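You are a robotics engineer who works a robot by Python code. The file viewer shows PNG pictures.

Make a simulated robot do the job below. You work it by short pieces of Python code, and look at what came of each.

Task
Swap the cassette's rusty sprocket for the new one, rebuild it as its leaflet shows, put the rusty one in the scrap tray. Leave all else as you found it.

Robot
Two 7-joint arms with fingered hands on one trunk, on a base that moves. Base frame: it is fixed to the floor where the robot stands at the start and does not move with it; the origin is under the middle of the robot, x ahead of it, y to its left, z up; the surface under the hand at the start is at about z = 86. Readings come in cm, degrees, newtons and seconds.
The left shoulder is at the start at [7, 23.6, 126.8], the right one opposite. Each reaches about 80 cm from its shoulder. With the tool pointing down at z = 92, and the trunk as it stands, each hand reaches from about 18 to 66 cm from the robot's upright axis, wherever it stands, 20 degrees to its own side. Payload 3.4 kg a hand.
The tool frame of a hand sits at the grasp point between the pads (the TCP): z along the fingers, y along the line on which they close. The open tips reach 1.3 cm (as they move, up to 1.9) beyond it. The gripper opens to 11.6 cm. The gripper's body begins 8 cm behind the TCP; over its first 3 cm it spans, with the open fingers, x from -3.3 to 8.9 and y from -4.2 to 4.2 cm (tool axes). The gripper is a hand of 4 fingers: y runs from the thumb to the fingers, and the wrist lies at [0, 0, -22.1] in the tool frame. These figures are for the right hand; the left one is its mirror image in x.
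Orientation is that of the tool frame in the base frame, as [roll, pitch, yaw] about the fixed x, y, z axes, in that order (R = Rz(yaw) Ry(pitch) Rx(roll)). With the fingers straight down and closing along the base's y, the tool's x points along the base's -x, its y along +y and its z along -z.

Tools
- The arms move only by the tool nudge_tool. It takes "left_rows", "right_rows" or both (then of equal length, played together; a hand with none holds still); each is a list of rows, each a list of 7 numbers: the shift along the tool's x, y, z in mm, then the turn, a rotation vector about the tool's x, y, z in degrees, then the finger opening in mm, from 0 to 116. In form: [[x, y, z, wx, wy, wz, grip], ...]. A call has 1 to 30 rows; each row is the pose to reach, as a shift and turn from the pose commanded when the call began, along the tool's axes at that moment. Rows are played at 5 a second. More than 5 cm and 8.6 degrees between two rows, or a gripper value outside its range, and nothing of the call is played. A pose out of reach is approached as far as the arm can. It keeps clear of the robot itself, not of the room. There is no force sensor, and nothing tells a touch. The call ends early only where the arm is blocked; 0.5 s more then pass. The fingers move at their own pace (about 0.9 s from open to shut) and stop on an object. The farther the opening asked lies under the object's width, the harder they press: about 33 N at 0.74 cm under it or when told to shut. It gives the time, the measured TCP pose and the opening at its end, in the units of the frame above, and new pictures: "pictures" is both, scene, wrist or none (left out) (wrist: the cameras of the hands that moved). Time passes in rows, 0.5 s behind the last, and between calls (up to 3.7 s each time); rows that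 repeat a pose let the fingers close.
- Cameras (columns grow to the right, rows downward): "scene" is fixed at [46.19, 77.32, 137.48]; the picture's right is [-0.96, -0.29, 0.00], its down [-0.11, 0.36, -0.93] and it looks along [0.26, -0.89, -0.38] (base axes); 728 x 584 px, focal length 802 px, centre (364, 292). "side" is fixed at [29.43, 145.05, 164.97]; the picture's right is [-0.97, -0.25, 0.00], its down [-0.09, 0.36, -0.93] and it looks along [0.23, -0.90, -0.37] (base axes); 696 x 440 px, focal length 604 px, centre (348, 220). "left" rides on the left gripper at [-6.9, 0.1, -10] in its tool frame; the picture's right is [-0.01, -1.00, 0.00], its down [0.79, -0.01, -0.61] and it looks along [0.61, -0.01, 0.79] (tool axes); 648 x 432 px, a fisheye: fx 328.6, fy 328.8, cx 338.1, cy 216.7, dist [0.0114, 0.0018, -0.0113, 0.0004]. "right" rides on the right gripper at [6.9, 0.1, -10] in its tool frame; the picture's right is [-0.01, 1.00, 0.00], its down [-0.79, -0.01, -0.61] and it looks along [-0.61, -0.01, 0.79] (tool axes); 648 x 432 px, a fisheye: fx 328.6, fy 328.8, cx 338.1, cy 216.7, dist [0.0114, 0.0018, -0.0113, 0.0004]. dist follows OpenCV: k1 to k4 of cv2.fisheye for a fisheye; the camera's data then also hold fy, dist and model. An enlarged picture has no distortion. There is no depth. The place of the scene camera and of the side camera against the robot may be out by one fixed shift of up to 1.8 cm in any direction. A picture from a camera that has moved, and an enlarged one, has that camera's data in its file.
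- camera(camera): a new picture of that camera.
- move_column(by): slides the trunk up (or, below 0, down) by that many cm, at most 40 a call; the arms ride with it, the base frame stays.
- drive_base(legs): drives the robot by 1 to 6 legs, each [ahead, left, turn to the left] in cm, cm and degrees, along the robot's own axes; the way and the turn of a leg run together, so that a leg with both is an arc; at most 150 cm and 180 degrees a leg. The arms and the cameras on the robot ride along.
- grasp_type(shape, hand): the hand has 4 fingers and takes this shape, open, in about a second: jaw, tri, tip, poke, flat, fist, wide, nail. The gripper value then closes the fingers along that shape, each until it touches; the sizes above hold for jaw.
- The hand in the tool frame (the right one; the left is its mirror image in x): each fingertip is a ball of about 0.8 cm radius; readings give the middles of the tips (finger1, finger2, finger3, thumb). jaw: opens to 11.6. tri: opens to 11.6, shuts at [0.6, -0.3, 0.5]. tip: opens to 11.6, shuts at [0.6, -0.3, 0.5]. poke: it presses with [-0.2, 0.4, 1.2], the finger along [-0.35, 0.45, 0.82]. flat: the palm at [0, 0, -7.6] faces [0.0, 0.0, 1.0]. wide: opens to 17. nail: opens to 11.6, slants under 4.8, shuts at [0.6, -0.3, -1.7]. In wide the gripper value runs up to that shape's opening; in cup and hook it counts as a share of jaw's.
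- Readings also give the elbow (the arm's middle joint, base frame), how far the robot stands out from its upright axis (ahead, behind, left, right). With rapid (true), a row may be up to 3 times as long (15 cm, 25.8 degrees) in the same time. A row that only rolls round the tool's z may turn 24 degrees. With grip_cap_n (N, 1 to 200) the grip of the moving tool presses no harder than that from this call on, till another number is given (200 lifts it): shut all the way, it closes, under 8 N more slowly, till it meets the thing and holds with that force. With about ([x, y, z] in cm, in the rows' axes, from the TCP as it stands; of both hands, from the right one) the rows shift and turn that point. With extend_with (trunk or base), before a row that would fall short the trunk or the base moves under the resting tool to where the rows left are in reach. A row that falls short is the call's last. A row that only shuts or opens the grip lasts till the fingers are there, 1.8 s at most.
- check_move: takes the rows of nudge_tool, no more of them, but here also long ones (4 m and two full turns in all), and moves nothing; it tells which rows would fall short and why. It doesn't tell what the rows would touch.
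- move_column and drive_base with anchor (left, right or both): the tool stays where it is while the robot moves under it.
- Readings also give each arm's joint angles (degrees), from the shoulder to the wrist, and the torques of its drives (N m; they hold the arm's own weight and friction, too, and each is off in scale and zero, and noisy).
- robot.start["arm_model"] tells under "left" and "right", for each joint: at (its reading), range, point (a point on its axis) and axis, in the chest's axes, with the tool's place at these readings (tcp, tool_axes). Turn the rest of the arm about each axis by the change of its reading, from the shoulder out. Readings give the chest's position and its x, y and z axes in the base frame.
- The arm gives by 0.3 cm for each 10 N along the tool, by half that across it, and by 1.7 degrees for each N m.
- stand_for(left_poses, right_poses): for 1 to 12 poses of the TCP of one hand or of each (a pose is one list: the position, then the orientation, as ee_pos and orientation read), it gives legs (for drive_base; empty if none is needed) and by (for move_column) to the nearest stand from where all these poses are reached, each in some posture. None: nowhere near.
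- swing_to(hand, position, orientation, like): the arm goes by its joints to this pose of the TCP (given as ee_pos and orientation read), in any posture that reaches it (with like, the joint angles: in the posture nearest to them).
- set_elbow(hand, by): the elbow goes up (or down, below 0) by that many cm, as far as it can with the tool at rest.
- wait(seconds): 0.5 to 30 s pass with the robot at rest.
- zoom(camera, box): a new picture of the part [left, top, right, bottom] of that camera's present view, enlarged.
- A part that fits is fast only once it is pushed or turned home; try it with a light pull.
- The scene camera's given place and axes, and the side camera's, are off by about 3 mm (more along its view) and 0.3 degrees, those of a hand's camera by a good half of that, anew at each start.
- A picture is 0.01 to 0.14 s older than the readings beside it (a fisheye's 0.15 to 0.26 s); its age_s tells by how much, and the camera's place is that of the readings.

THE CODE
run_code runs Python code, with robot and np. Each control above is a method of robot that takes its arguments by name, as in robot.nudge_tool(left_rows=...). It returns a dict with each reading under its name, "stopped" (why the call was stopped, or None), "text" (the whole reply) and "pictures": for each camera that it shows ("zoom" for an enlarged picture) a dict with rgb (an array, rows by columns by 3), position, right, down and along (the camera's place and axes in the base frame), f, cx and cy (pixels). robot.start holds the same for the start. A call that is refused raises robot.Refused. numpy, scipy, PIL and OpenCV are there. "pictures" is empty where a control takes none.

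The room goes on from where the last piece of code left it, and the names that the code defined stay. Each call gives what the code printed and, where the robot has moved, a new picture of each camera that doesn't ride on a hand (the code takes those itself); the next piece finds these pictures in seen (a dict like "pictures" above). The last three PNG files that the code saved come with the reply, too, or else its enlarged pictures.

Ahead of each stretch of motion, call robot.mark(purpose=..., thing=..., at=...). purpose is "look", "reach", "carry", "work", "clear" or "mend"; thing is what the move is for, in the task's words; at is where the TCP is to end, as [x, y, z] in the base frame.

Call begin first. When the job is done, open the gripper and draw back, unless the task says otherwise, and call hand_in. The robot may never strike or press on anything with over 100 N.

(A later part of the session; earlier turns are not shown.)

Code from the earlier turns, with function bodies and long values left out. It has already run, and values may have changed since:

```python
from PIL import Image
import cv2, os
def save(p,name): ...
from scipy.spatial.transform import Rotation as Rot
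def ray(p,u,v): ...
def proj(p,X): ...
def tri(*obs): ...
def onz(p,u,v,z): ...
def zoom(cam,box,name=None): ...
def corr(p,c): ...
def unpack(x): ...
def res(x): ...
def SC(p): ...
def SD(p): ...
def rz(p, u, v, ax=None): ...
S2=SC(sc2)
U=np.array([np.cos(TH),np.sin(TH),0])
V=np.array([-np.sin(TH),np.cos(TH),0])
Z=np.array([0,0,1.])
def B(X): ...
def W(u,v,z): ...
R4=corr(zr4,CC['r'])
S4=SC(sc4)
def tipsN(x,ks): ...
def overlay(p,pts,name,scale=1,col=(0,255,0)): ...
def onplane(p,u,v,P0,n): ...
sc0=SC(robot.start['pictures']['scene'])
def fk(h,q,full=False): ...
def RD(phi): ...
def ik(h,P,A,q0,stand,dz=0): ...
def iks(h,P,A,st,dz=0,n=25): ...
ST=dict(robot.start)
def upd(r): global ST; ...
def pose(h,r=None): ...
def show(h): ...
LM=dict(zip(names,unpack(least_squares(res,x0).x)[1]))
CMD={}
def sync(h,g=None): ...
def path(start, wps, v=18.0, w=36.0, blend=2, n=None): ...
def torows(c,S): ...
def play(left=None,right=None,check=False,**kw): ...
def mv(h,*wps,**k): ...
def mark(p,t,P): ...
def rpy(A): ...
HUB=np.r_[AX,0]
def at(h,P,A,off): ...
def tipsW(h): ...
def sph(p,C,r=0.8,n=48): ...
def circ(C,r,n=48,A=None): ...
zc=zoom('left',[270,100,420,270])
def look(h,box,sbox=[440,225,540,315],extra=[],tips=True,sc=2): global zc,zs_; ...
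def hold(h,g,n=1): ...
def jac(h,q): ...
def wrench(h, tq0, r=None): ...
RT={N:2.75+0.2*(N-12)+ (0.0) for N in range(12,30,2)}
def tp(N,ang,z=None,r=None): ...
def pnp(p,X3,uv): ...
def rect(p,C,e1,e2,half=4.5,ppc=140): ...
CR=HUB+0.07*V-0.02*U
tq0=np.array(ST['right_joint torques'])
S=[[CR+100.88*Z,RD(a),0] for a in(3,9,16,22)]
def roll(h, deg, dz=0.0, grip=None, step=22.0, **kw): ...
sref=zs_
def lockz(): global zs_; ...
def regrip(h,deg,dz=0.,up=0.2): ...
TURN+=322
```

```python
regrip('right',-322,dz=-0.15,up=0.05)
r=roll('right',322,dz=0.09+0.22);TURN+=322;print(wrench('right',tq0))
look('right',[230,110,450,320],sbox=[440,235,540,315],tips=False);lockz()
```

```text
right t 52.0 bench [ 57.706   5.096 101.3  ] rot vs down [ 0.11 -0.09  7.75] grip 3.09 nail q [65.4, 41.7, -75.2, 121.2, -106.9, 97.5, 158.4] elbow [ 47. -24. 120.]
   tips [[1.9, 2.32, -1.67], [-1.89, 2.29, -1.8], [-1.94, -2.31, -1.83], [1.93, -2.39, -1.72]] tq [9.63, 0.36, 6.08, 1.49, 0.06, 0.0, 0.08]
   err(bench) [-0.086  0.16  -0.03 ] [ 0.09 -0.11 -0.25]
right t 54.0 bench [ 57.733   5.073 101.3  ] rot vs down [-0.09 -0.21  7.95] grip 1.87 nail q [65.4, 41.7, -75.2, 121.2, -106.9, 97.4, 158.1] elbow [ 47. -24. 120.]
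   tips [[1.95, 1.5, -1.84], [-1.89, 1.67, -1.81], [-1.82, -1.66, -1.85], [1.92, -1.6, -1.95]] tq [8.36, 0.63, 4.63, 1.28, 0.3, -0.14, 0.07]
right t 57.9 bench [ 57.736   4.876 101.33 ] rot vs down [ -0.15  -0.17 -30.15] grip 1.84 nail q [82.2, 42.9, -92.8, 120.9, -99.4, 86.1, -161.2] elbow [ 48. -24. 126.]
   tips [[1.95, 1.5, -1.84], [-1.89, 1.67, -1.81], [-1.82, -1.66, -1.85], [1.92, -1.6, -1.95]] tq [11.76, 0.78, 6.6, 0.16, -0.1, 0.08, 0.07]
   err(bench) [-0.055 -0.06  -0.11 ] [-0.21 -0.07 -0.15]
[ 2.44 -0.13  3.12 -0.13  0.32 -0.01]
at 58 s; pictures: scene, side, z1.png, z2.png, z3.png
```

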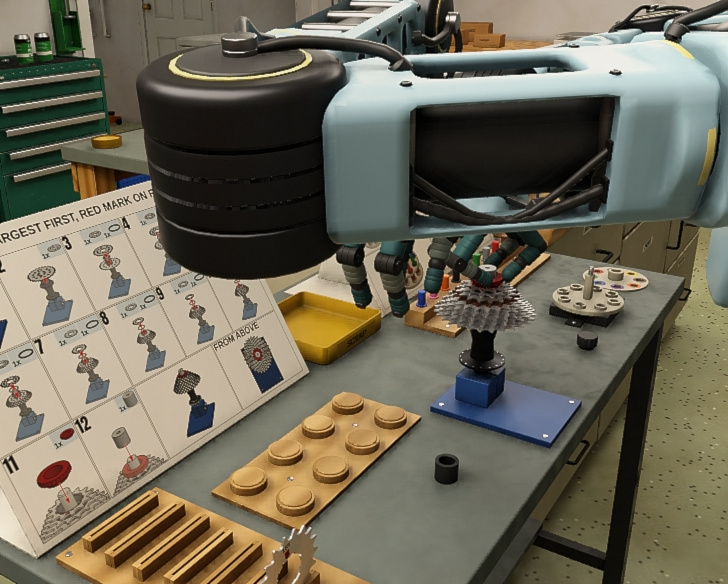

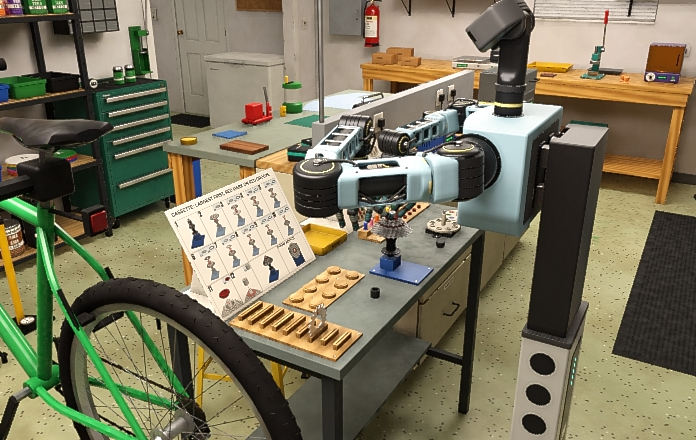

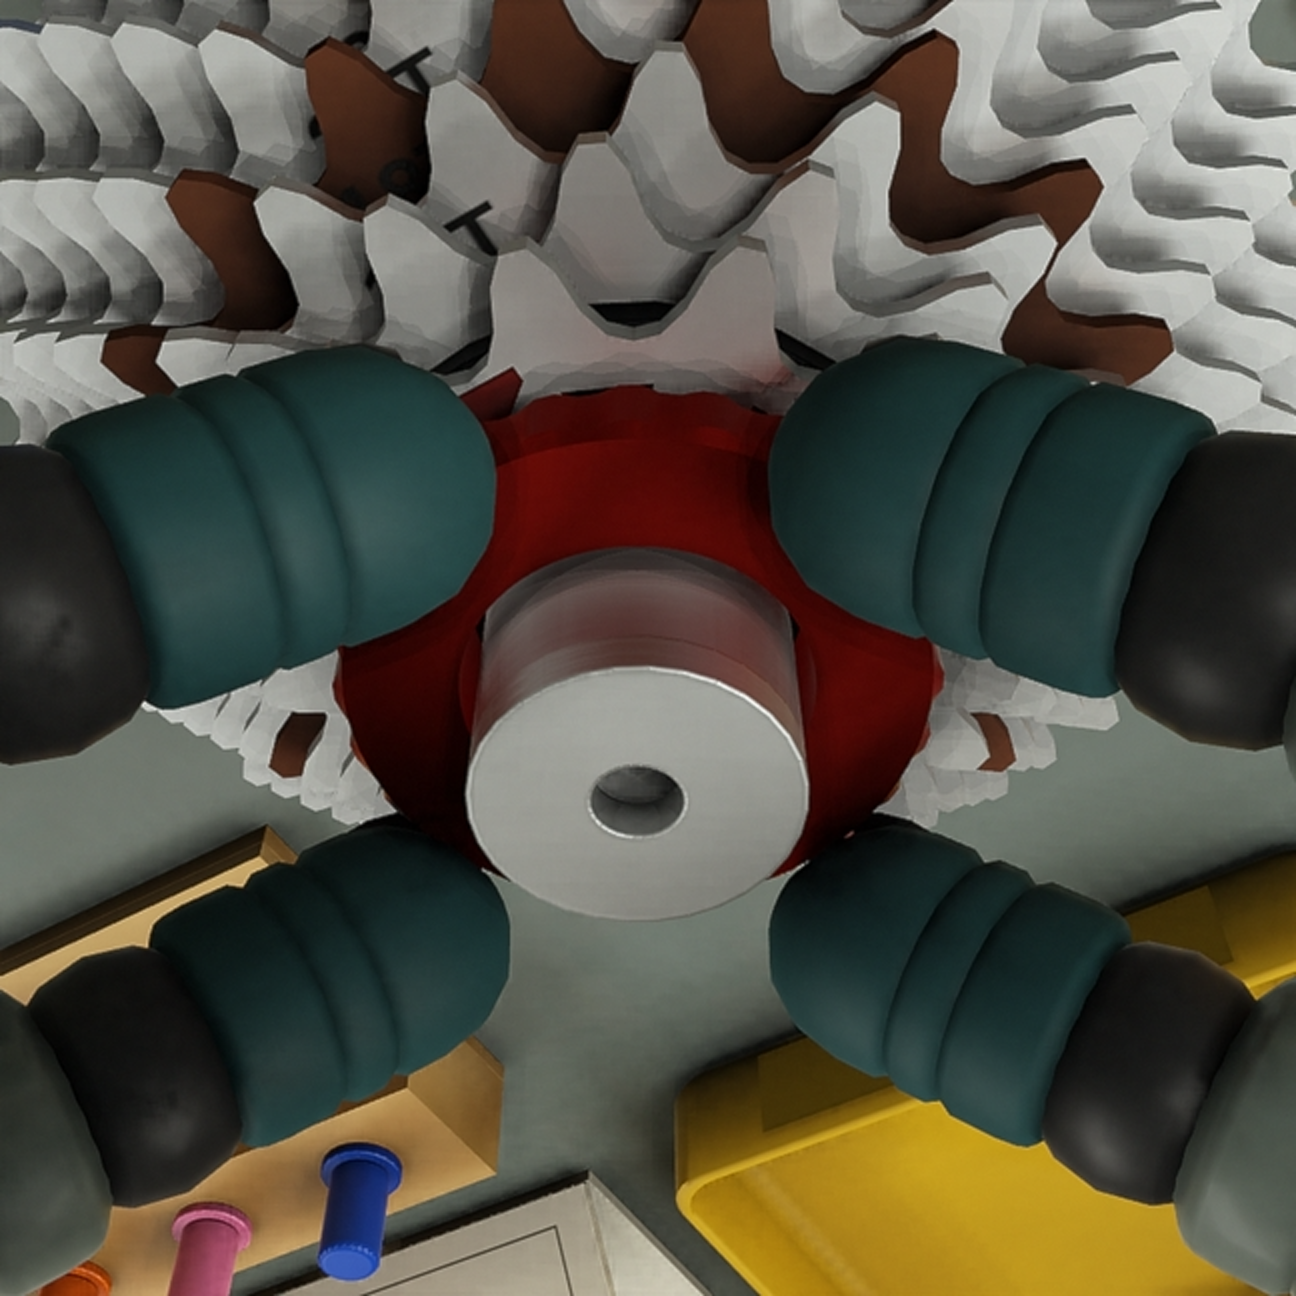

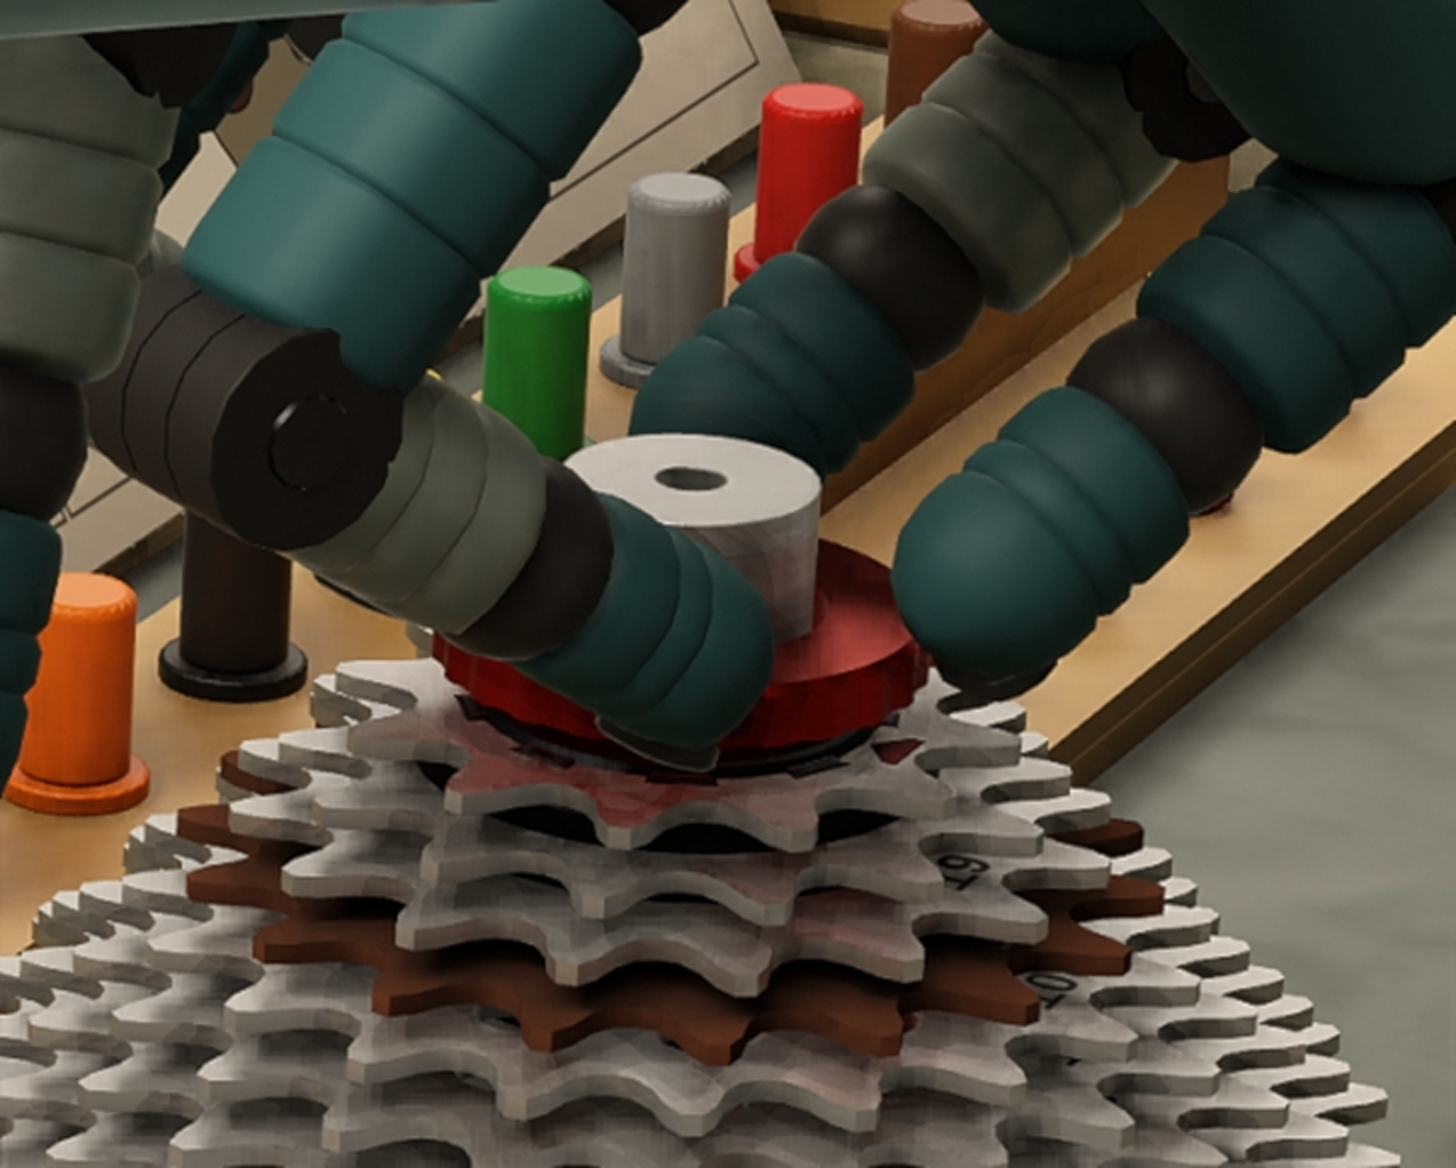

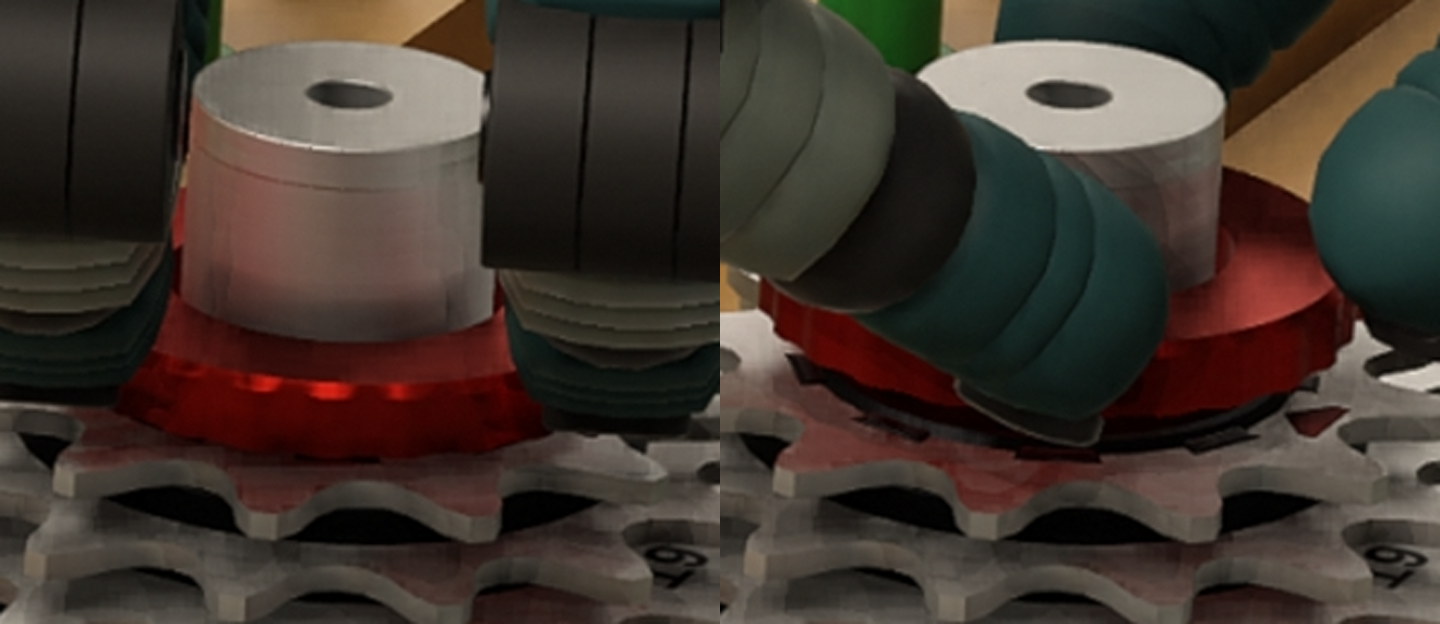

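```python
regrip('right',-322,dz=-0.22,up=0.0)
r=roll('right',322,dz=0.09+0.22);TURN+=322;print(wrench('right',tq0))
look('right',[230,110,450,320],sbox=[440,235,540,315],tips=False);lockz()
os.remove('z1.png')
```

```text
right t 62.6 bench [ 57.721   4.893 101.38 ] rot vs down [ 0.01 -0.1   7.75] grip 3.08 nail q [66.3, 41.8, -75.9, 121.2, -106.4, 97.1, 158.6] elbow [ 48. -24. 121.]
   tips [[1.88, 2.32, -1.7], [-1.9, 2.36, -1.76], [-1.84, -2.29, -1.75], [1.87, -2.42, -1.74]] tq [9.48, 0.18, 5.75, 1.45, -0.01, -0.02, 0.06]
   err(bench) [-0.07  -0.043 -0.06 ] [-0.01 -0.1  -0.25]
right t 64.5 bench [ 57.751   4.86  101.33 ] rot vs down [ 0.01 -0.2   7.95] grip 1.84 nail q [66.2, 41.8, -75.9, 121.1, -106.5, 97.0, 158.3] elbow [ 48. -24. 121.]
   tips [[2.0, 1.5, -1.93], [-1.89, 1.54, -1.89], [-1.88, -1.53, -1.81], [1.86, -1.52, -1.88]] tq [8.8, 0.41, 4.63, 1.48, 0.34, -0.2, 0.01]
right t 68.3 bench [ 57.757   4.913 101.49 ] rot vs down [ -0.03  -0.1  -29.95] grip 1.8 nail q [82.5, 43.2, -92.1, 121.3, -98.7, 86.6, -161.5] elbow [ 49. -24. 126.]
   tips [[2.0, 1.5, -1.93], [-1.89, 1.58, -1.81], [-1.88, -1.53, -1.81], [1.86, -1.52, -1.88]] tq [10.41, -0.16, 6.53, 0.23, 0.17, 0.11, 0.03]
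   err(bench) [-0.035 -0.023 -0.04 ] [-0.07 -0.07  0.05]
[ 1.59  1.06  1.79 -0.29  0.4   0.03]
at 68 s; pictures: scene, side, z2.png, z3.png
```

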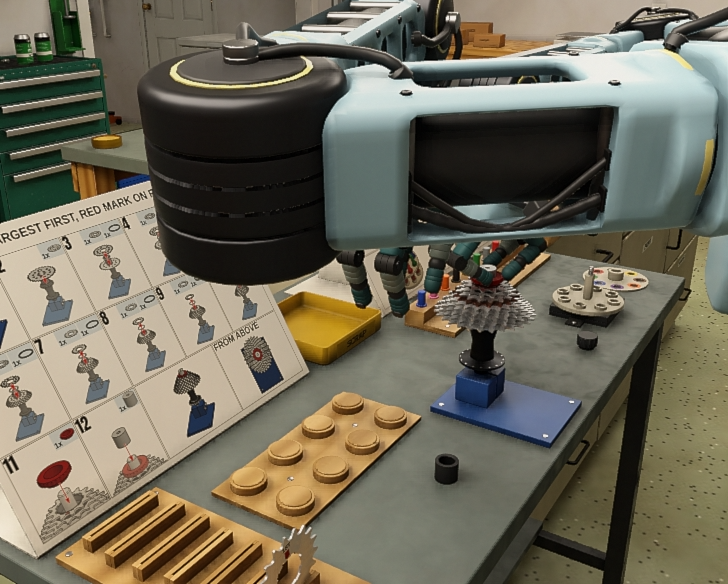

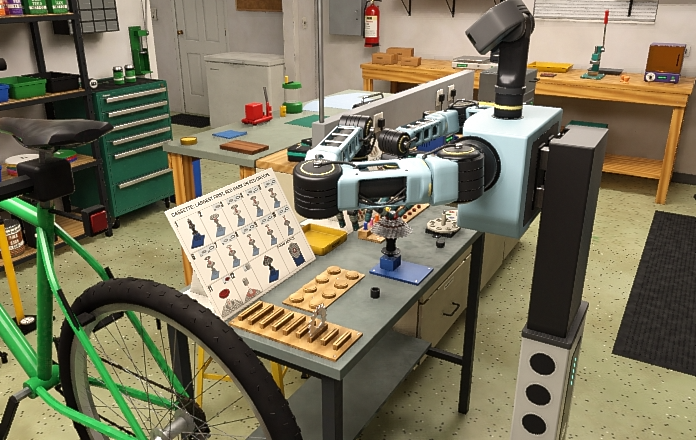

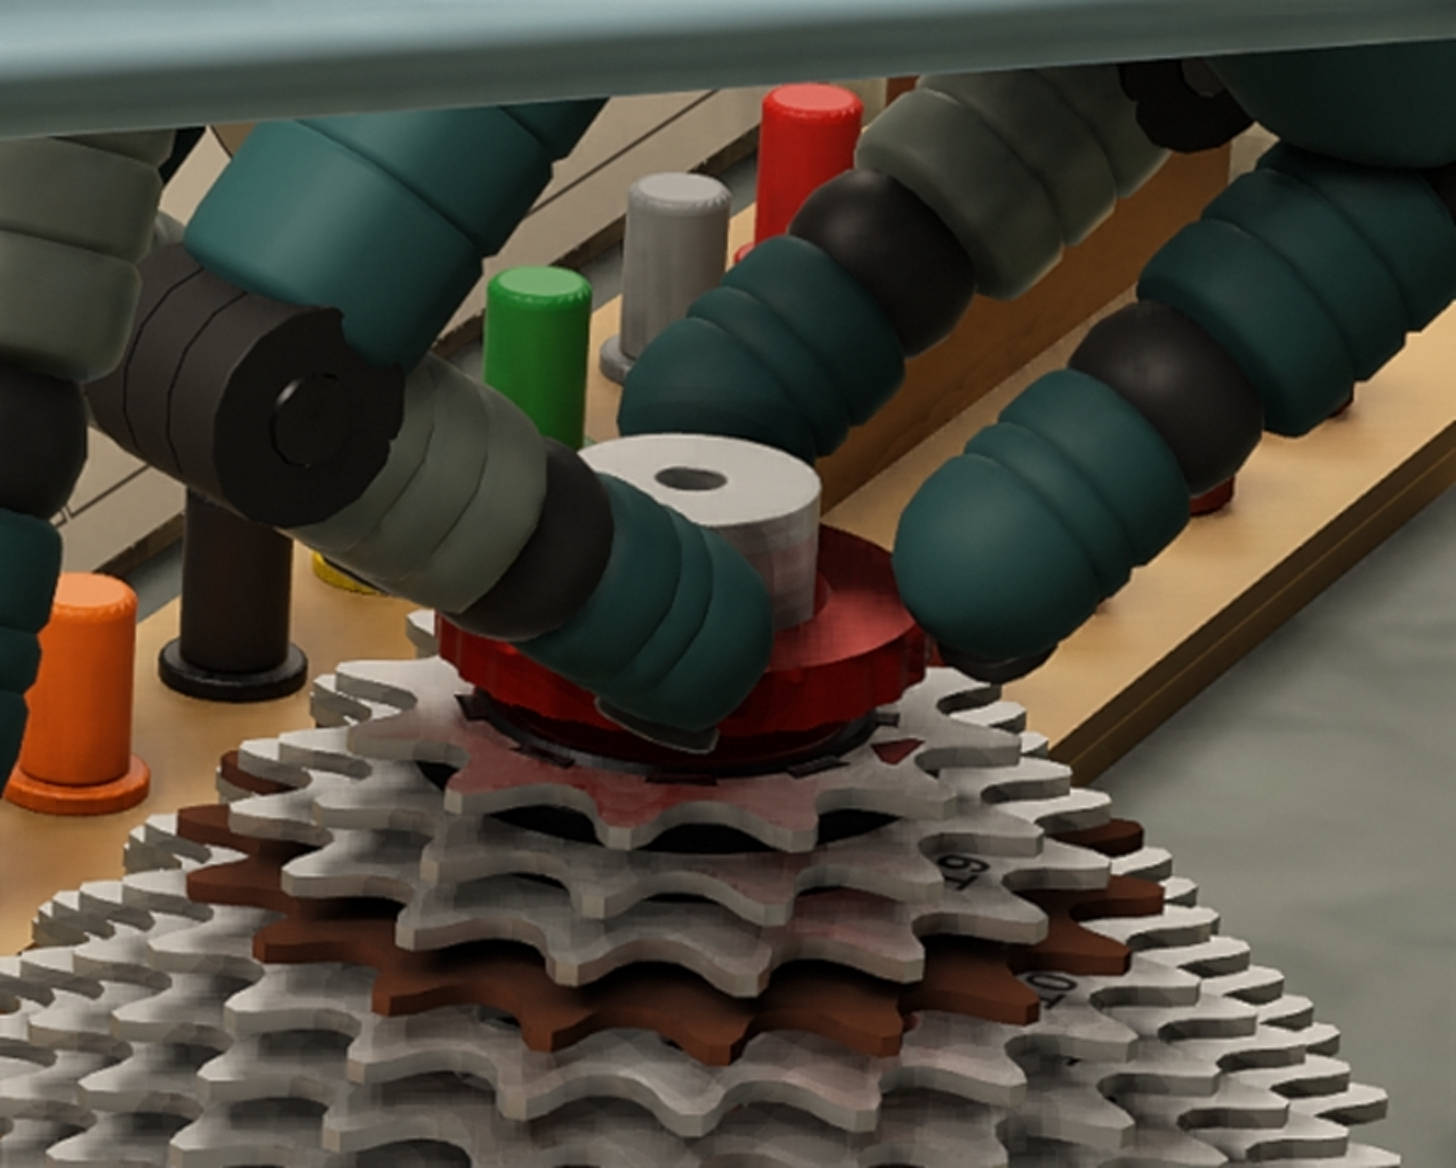

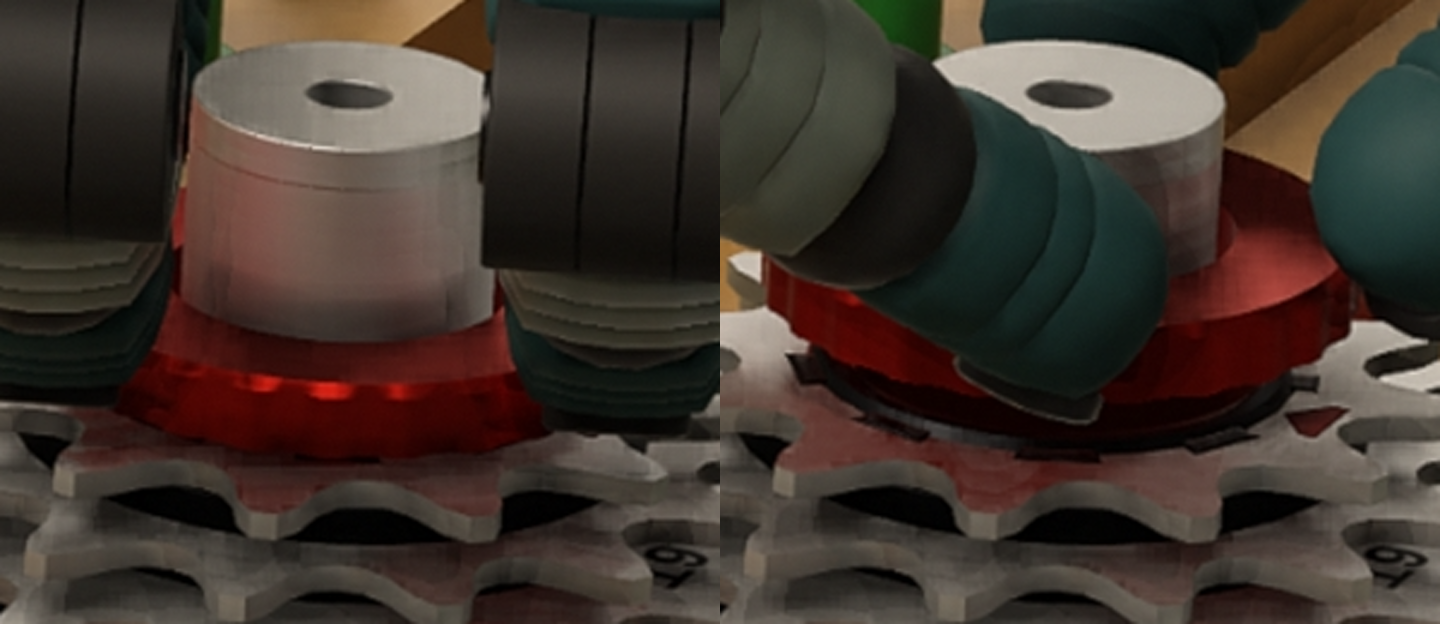

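```python
r=play(right=mv('right',(CMD['right'][0]+0.4*Z,None,None),n=3));print(wrench('right',tq0))
look('right',[230,110,450,320],sbox=[440,235,540,315],tips=False)
```

```text
right t 69.2 bench [ 57.875   4.936 101.85 ] rot vs down [  0.05  -0.22 -30.05] grip 1.78 nail q [82.9, 43.1, -91.7, 121.5, -98.1, 87.1, -161.1] elbow [ 48. -24. 126.]
   tips [[2.0, 1.5, -1.93], [-1.89, 1.58, -1.81], [-1.88, -1.53, -1.81], [1.86, -1.52, -1.88]] tq [10.7, -0.45, 6.36, 0.4, 0.15, 0.08, 0.04]
   err(bench) [ 0.084 -0.    -0.08 ] [-0.07 -0.21 -0.05]
[ 1.37  1.5   1.89 -0.36  0.34  0.02]
at 69 s; pictures: scene, side, z1.png, z2.png
```

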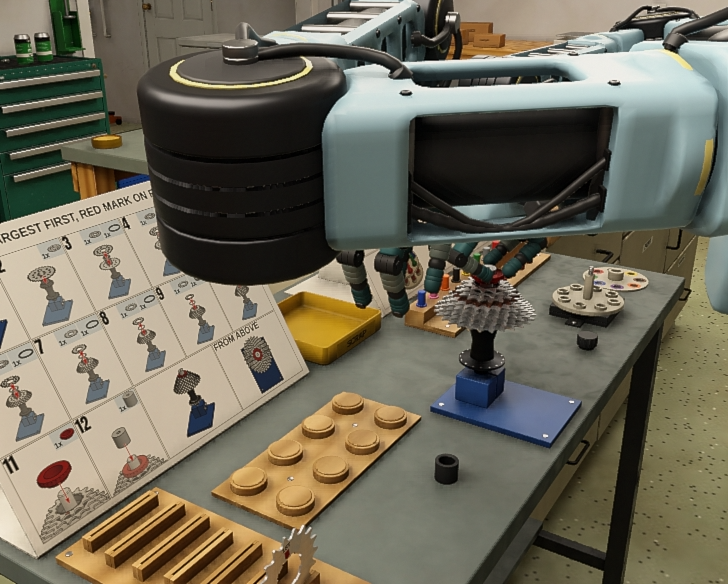

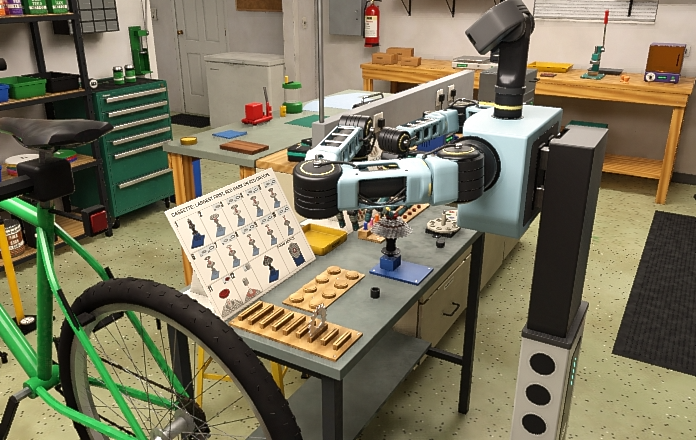

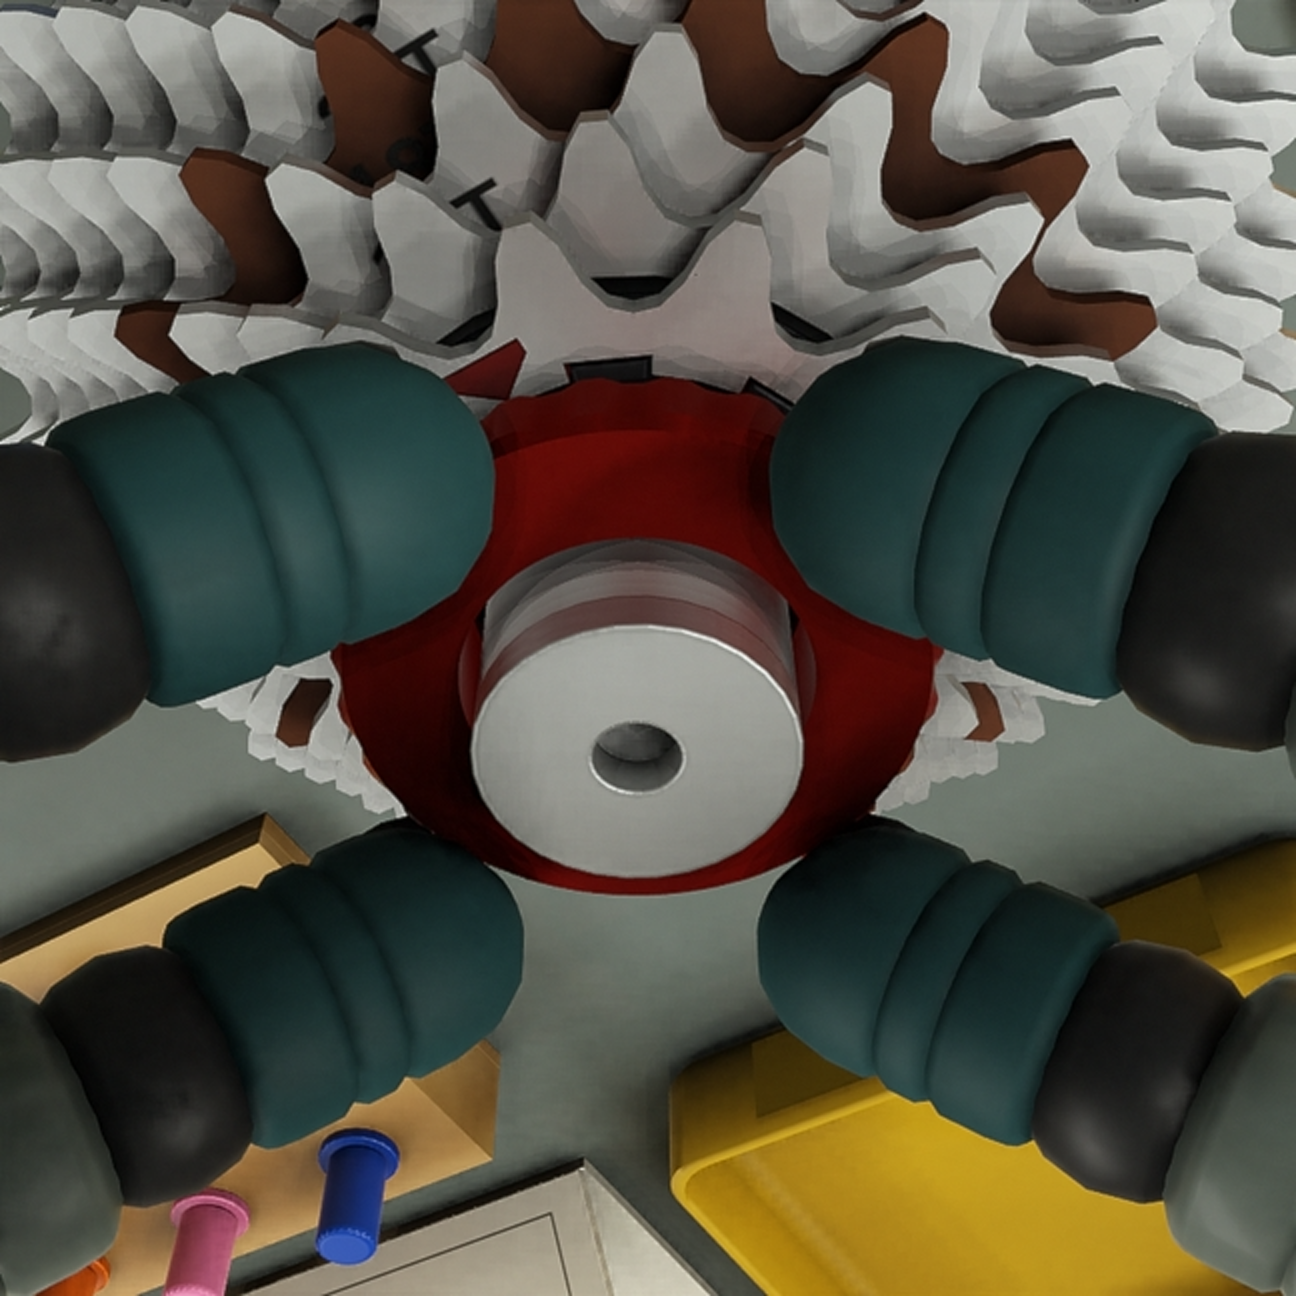

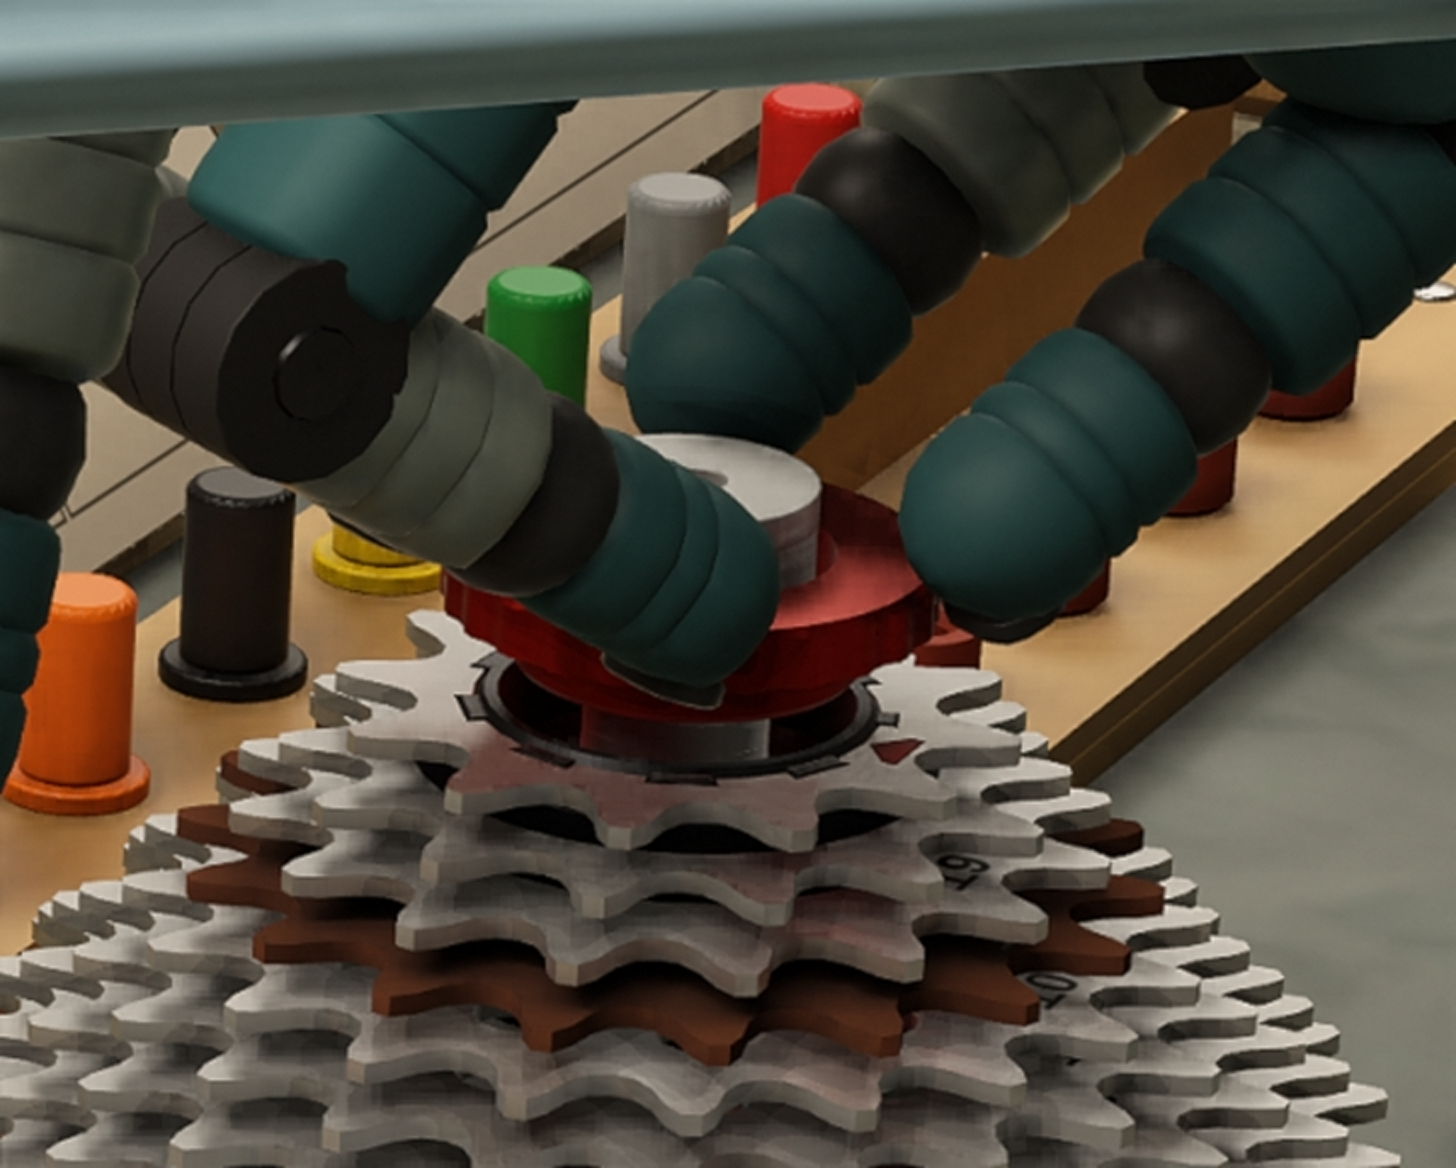

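```python
print('knob',B(onz(sc0,587,341,86.5)),'carousel',B(onz(sc0,588,300,89)),'tab',B(onz(sc0,575,325,85.8)),'pen rack corner',B(onz(sc0,463,341,85.5)))
print('plate',[B(LM[k]) for k in 'ABC'])
print('table z',B(onplane(S2,547,341,W(B(onz(S2,547,321,86.55))[0],0,0),U)), B(onz(S2,547,321,86.55)))
print(tri((R4,165,133),(S4,627,290)))
```

```text
knob [ 51.492 -17.581  86.5  ] carousel [ 54.44  -26.411  89.   ] tab [ 55.157 -23.503  85.8  ] pen rack corner [ 67.286 -10.152  85.5  ]
plate [array([47.639,  9.41 , 86.646]), array([47.636,  0.438, 86.647]), array([60.826,  9.411, 86.646])]
table z [46.692 10.16  85.714] [46.692 10.365 86.55 ]
(array([ 74.389, -27.907,  86.019]), [0.059, 0.059])
at 69 s; pictures: none, as the robot has not moved
```

```python
A_lock=CMD['right'][1].copy();P_lockhub=CMD['right'][0].copy()
PL=W(57,-10.5,85.62)
c=CMD['right'][0]+0.05*U
S=mv('right',(c+2.3*Z,None,None,4),(c+3.3*Z,None,None,8),(PL+18*Z+2*V,None,None),(PL+13*Z,None,None),(PL+1.2*Z,None,None),(PL,None,None,3))
gL=at('left',HUB+102.75*Z,RD(0),[-1.9,0,0.5])+0.08*U-0.03*V
SL=mv('left',(gL+5*Z+3*V,None,None),(gL+2.2*Z,None,36,8),blend=3)
SL=hold('left',CMD['left'][2],len(S)-len(SL))+SL
print(len(S),len(SL))
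mark('carry','lockring',PL)
r=play(left=SL,right=S);print(wrench('right',tq0))
a=zoom('right',[200,90,480,330],'z3.png')
look('left',[250,70,430,260],sbox=[440,225,540,315],extra=[circ(HUB+103.5*Z,1.03)],tips=False)
```

```text
16 16
left t 71.8 bench [ 55.817  25.611 109.87 ] rot vs down [-0.    0.1   0.05] grip 4.22 jaw q [86.1, 40.5, -80.0, 124.4, -88.2, 97.8, -6.4] elbow [ 49.  55. 128.]
   tips [[-1.89, 2.92, 0.48], [1.91, 2.94, 0.41], [1.91, -2.89, 0.41], [-1.88, -2.9, 0.33]] tq [10.25, 0.67, 5.75, -1.64, -0.07, -0.05, 0.01]
   err(bench) [-0.174 20.775  4.42 ] [0.03 0.1  0.05]
right t 71.8 bench [ 57.193  -3.579 104.22 ] rot vs down [ -0.1    0.03 -30.15] grip 1.77 nail q [84.0, 61.5, -88.6, 128.3, -94.6, 88.8, -172.9] elbow [ 43. -30. 127.]
   tips [[2.0, 1.5, -1.93], [-1.89, 1.58, -1.81], [-1.88, -1.53, -1.81], [1.86, -1.52, -1.88]] tq [9.02, 0.06, 6.04, 0.27, 0.05, 0.05, 0.1]
   err(bench) [ 0.193  6.921 18.6  ] [-0.07  0.07 -0.15]
[ 1.85  0.71 -1.28 -0.17  0.36 -0.03]
at 72 s; pictures: scene, side, z3.png, z1.png, z2.png
```

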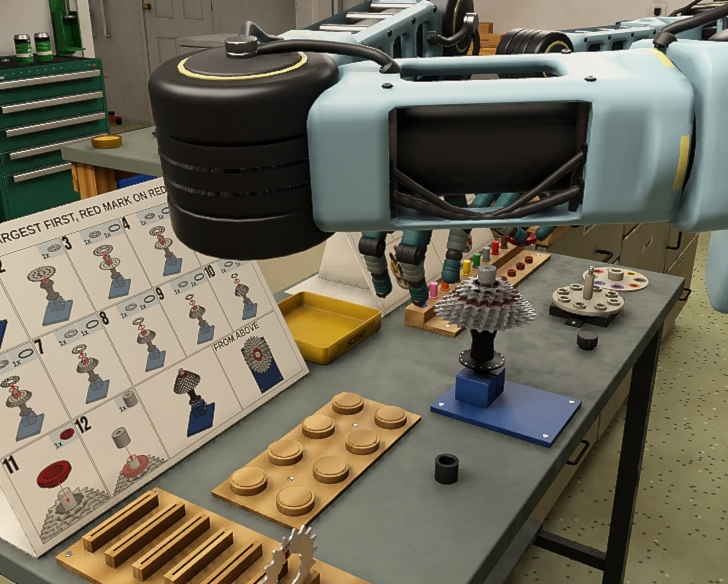

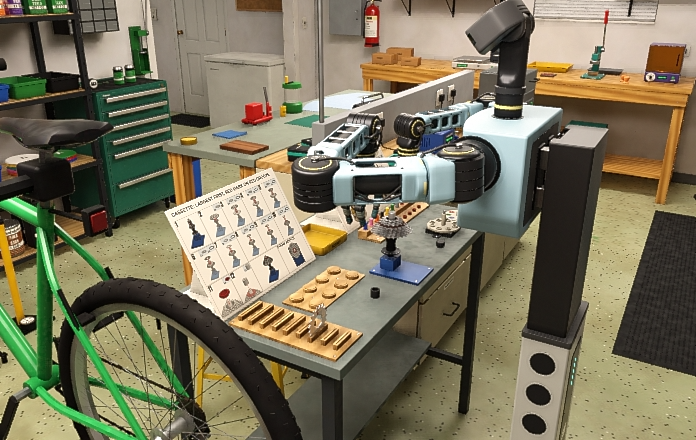

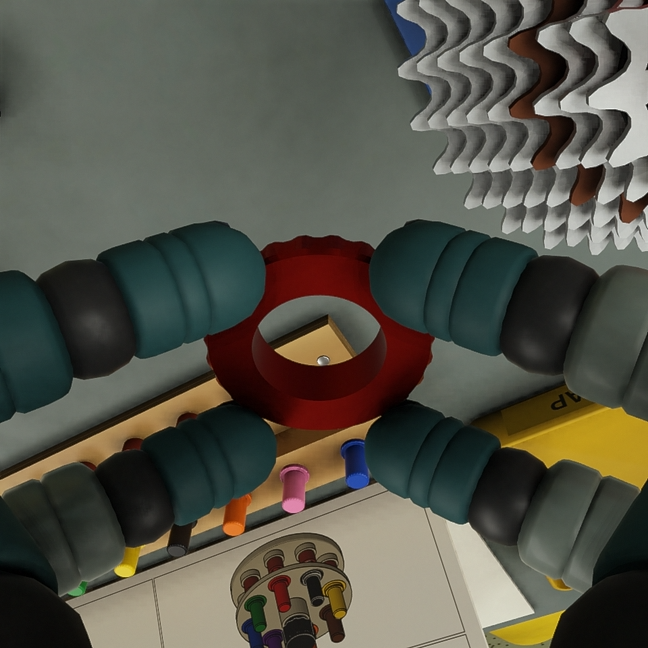

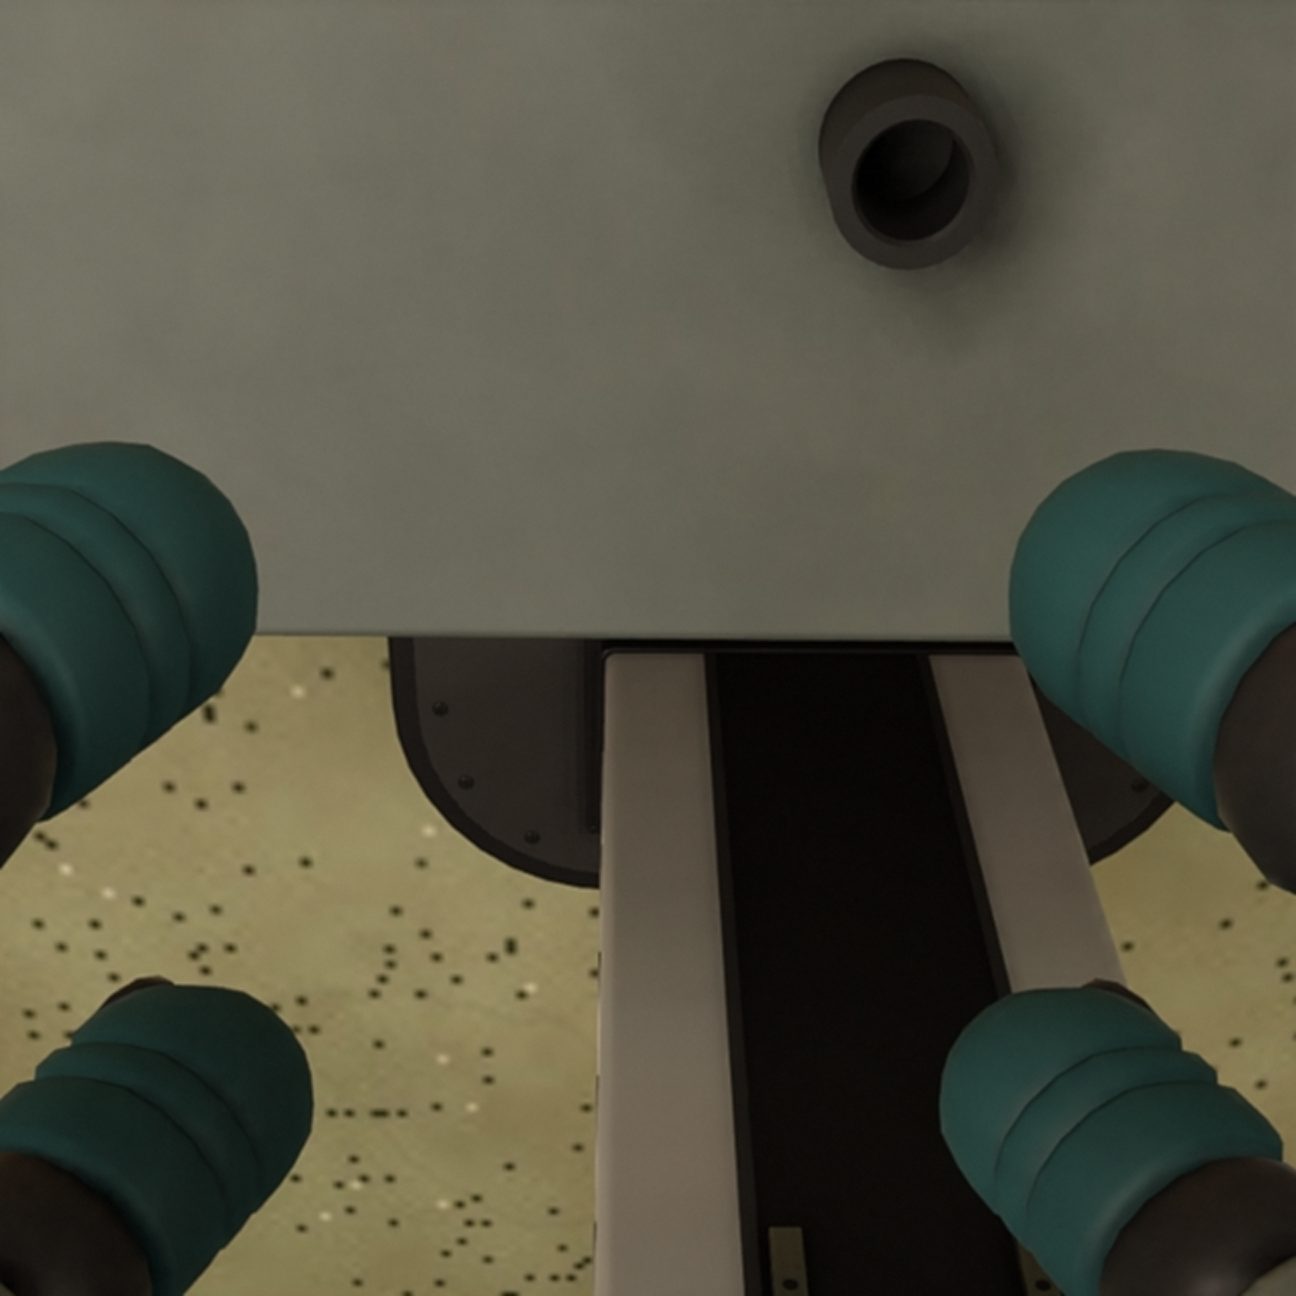

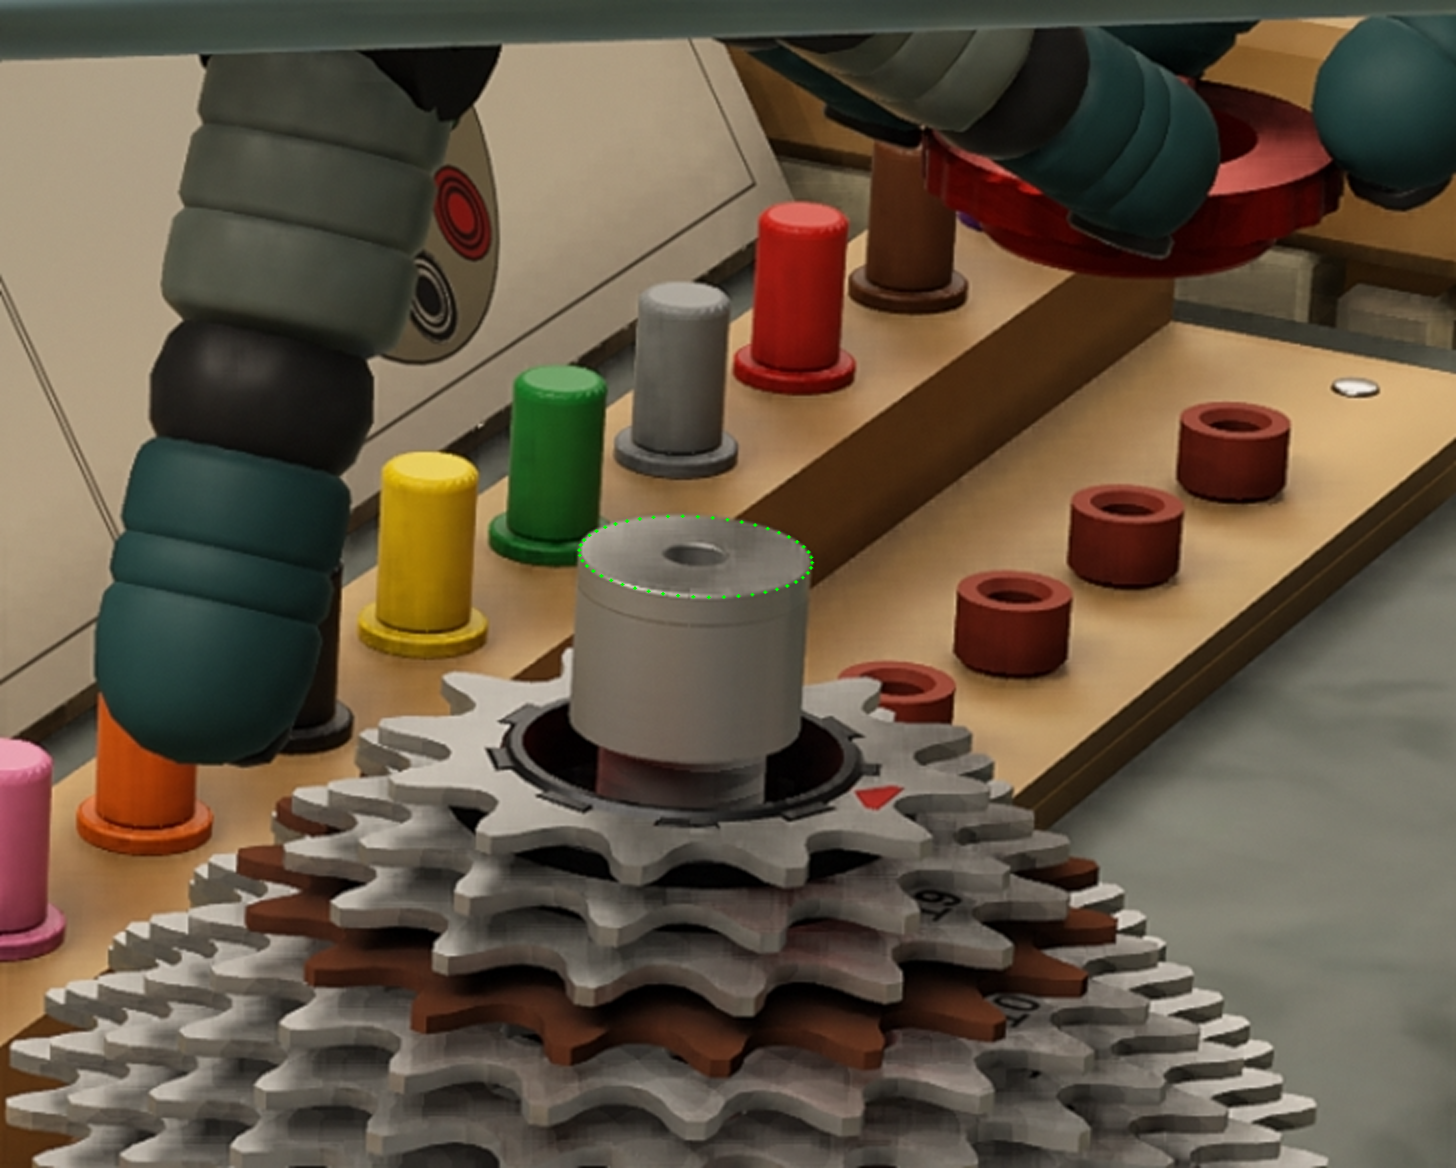

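```python
print(r['text'][:400])
def outline(N,R=None,sub=1):
    # tooth outline, angle 0 at the red mark; returns (radius, angle)
    R=RT[N] if R is None else R;pa=2*np.pi/N
    prof=[(0,0),(0.095,0),(0.22,-0.2),(0.31,-0.46)]
    pts=[(t/(R+d),R+d) for t,d in prof]+[(pa/2-0.17/(R-.62),R-0.615),(pa/2,R-0.675)]
    pts=pts+[(pa-a,r_) for a,r_ in pts[-2:0:-1]]
    ph=0 if N%4==2 else pa/2
    o=np.array([(r_*np.cos(ph+k*pa+a),r_*np.sin(ph+k*pa+a)) for k in range(N) for a,r_ in pts])
    if sub>1:
        o2=np.roll(o,-1,0);o=np.stack([o+(o2-o)*t for t in np.arange(sub)/sub],1).reshape(-1,2)
    return o
RT={N:1.27/2/np.sin(np.pi/N)+0.27 for N in range(12,30,2)};print({k:round(v,2) for k,v in RT.items()})
from matplotlib.path import Path as MP
```

```text
t: 71.8
left_ee_pos: [60.64, 9.71, 109.87]
left_orientation: [-180.0, -0.1, 164.5]
left_grip_width: 4.22
left_shape: jaw
left_fingertips: [[-1.89, 2.92, 0.48], [1.91, 2.94, 0.41], [1.91, -2.89, 0.41], [-1.88, -2.9, 0.33]]
left_joint angles: [86.1, 40.5, -80.0, 124.4, -88.2, 97.8, -6.4]
left_joint torques: [10.25, 0.67, 5.75, -1.64, -0.07, -0.05, 0.01]
left_elbow: [62.32, 39.95, 128.01]
right_ee_po
{12: np.float64(2.72), 14: np.float64(3.12), 16: np.float64(3.52), 18: np.float64(3.93), 20: np.float64(4.33), 22: np.float64(4.73), 24: np.float64(5.13), 26: np.float64(5.54), 28: np.float64(5.94)}
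Traceback (most recent call last):
  File "code45", line 15, in <module>
    from matplotlib.path import Path as MP
ModuleNotFoundError: No module named 'matplotlib'
at 72 s; pictures: none, as the robot has not moved
```

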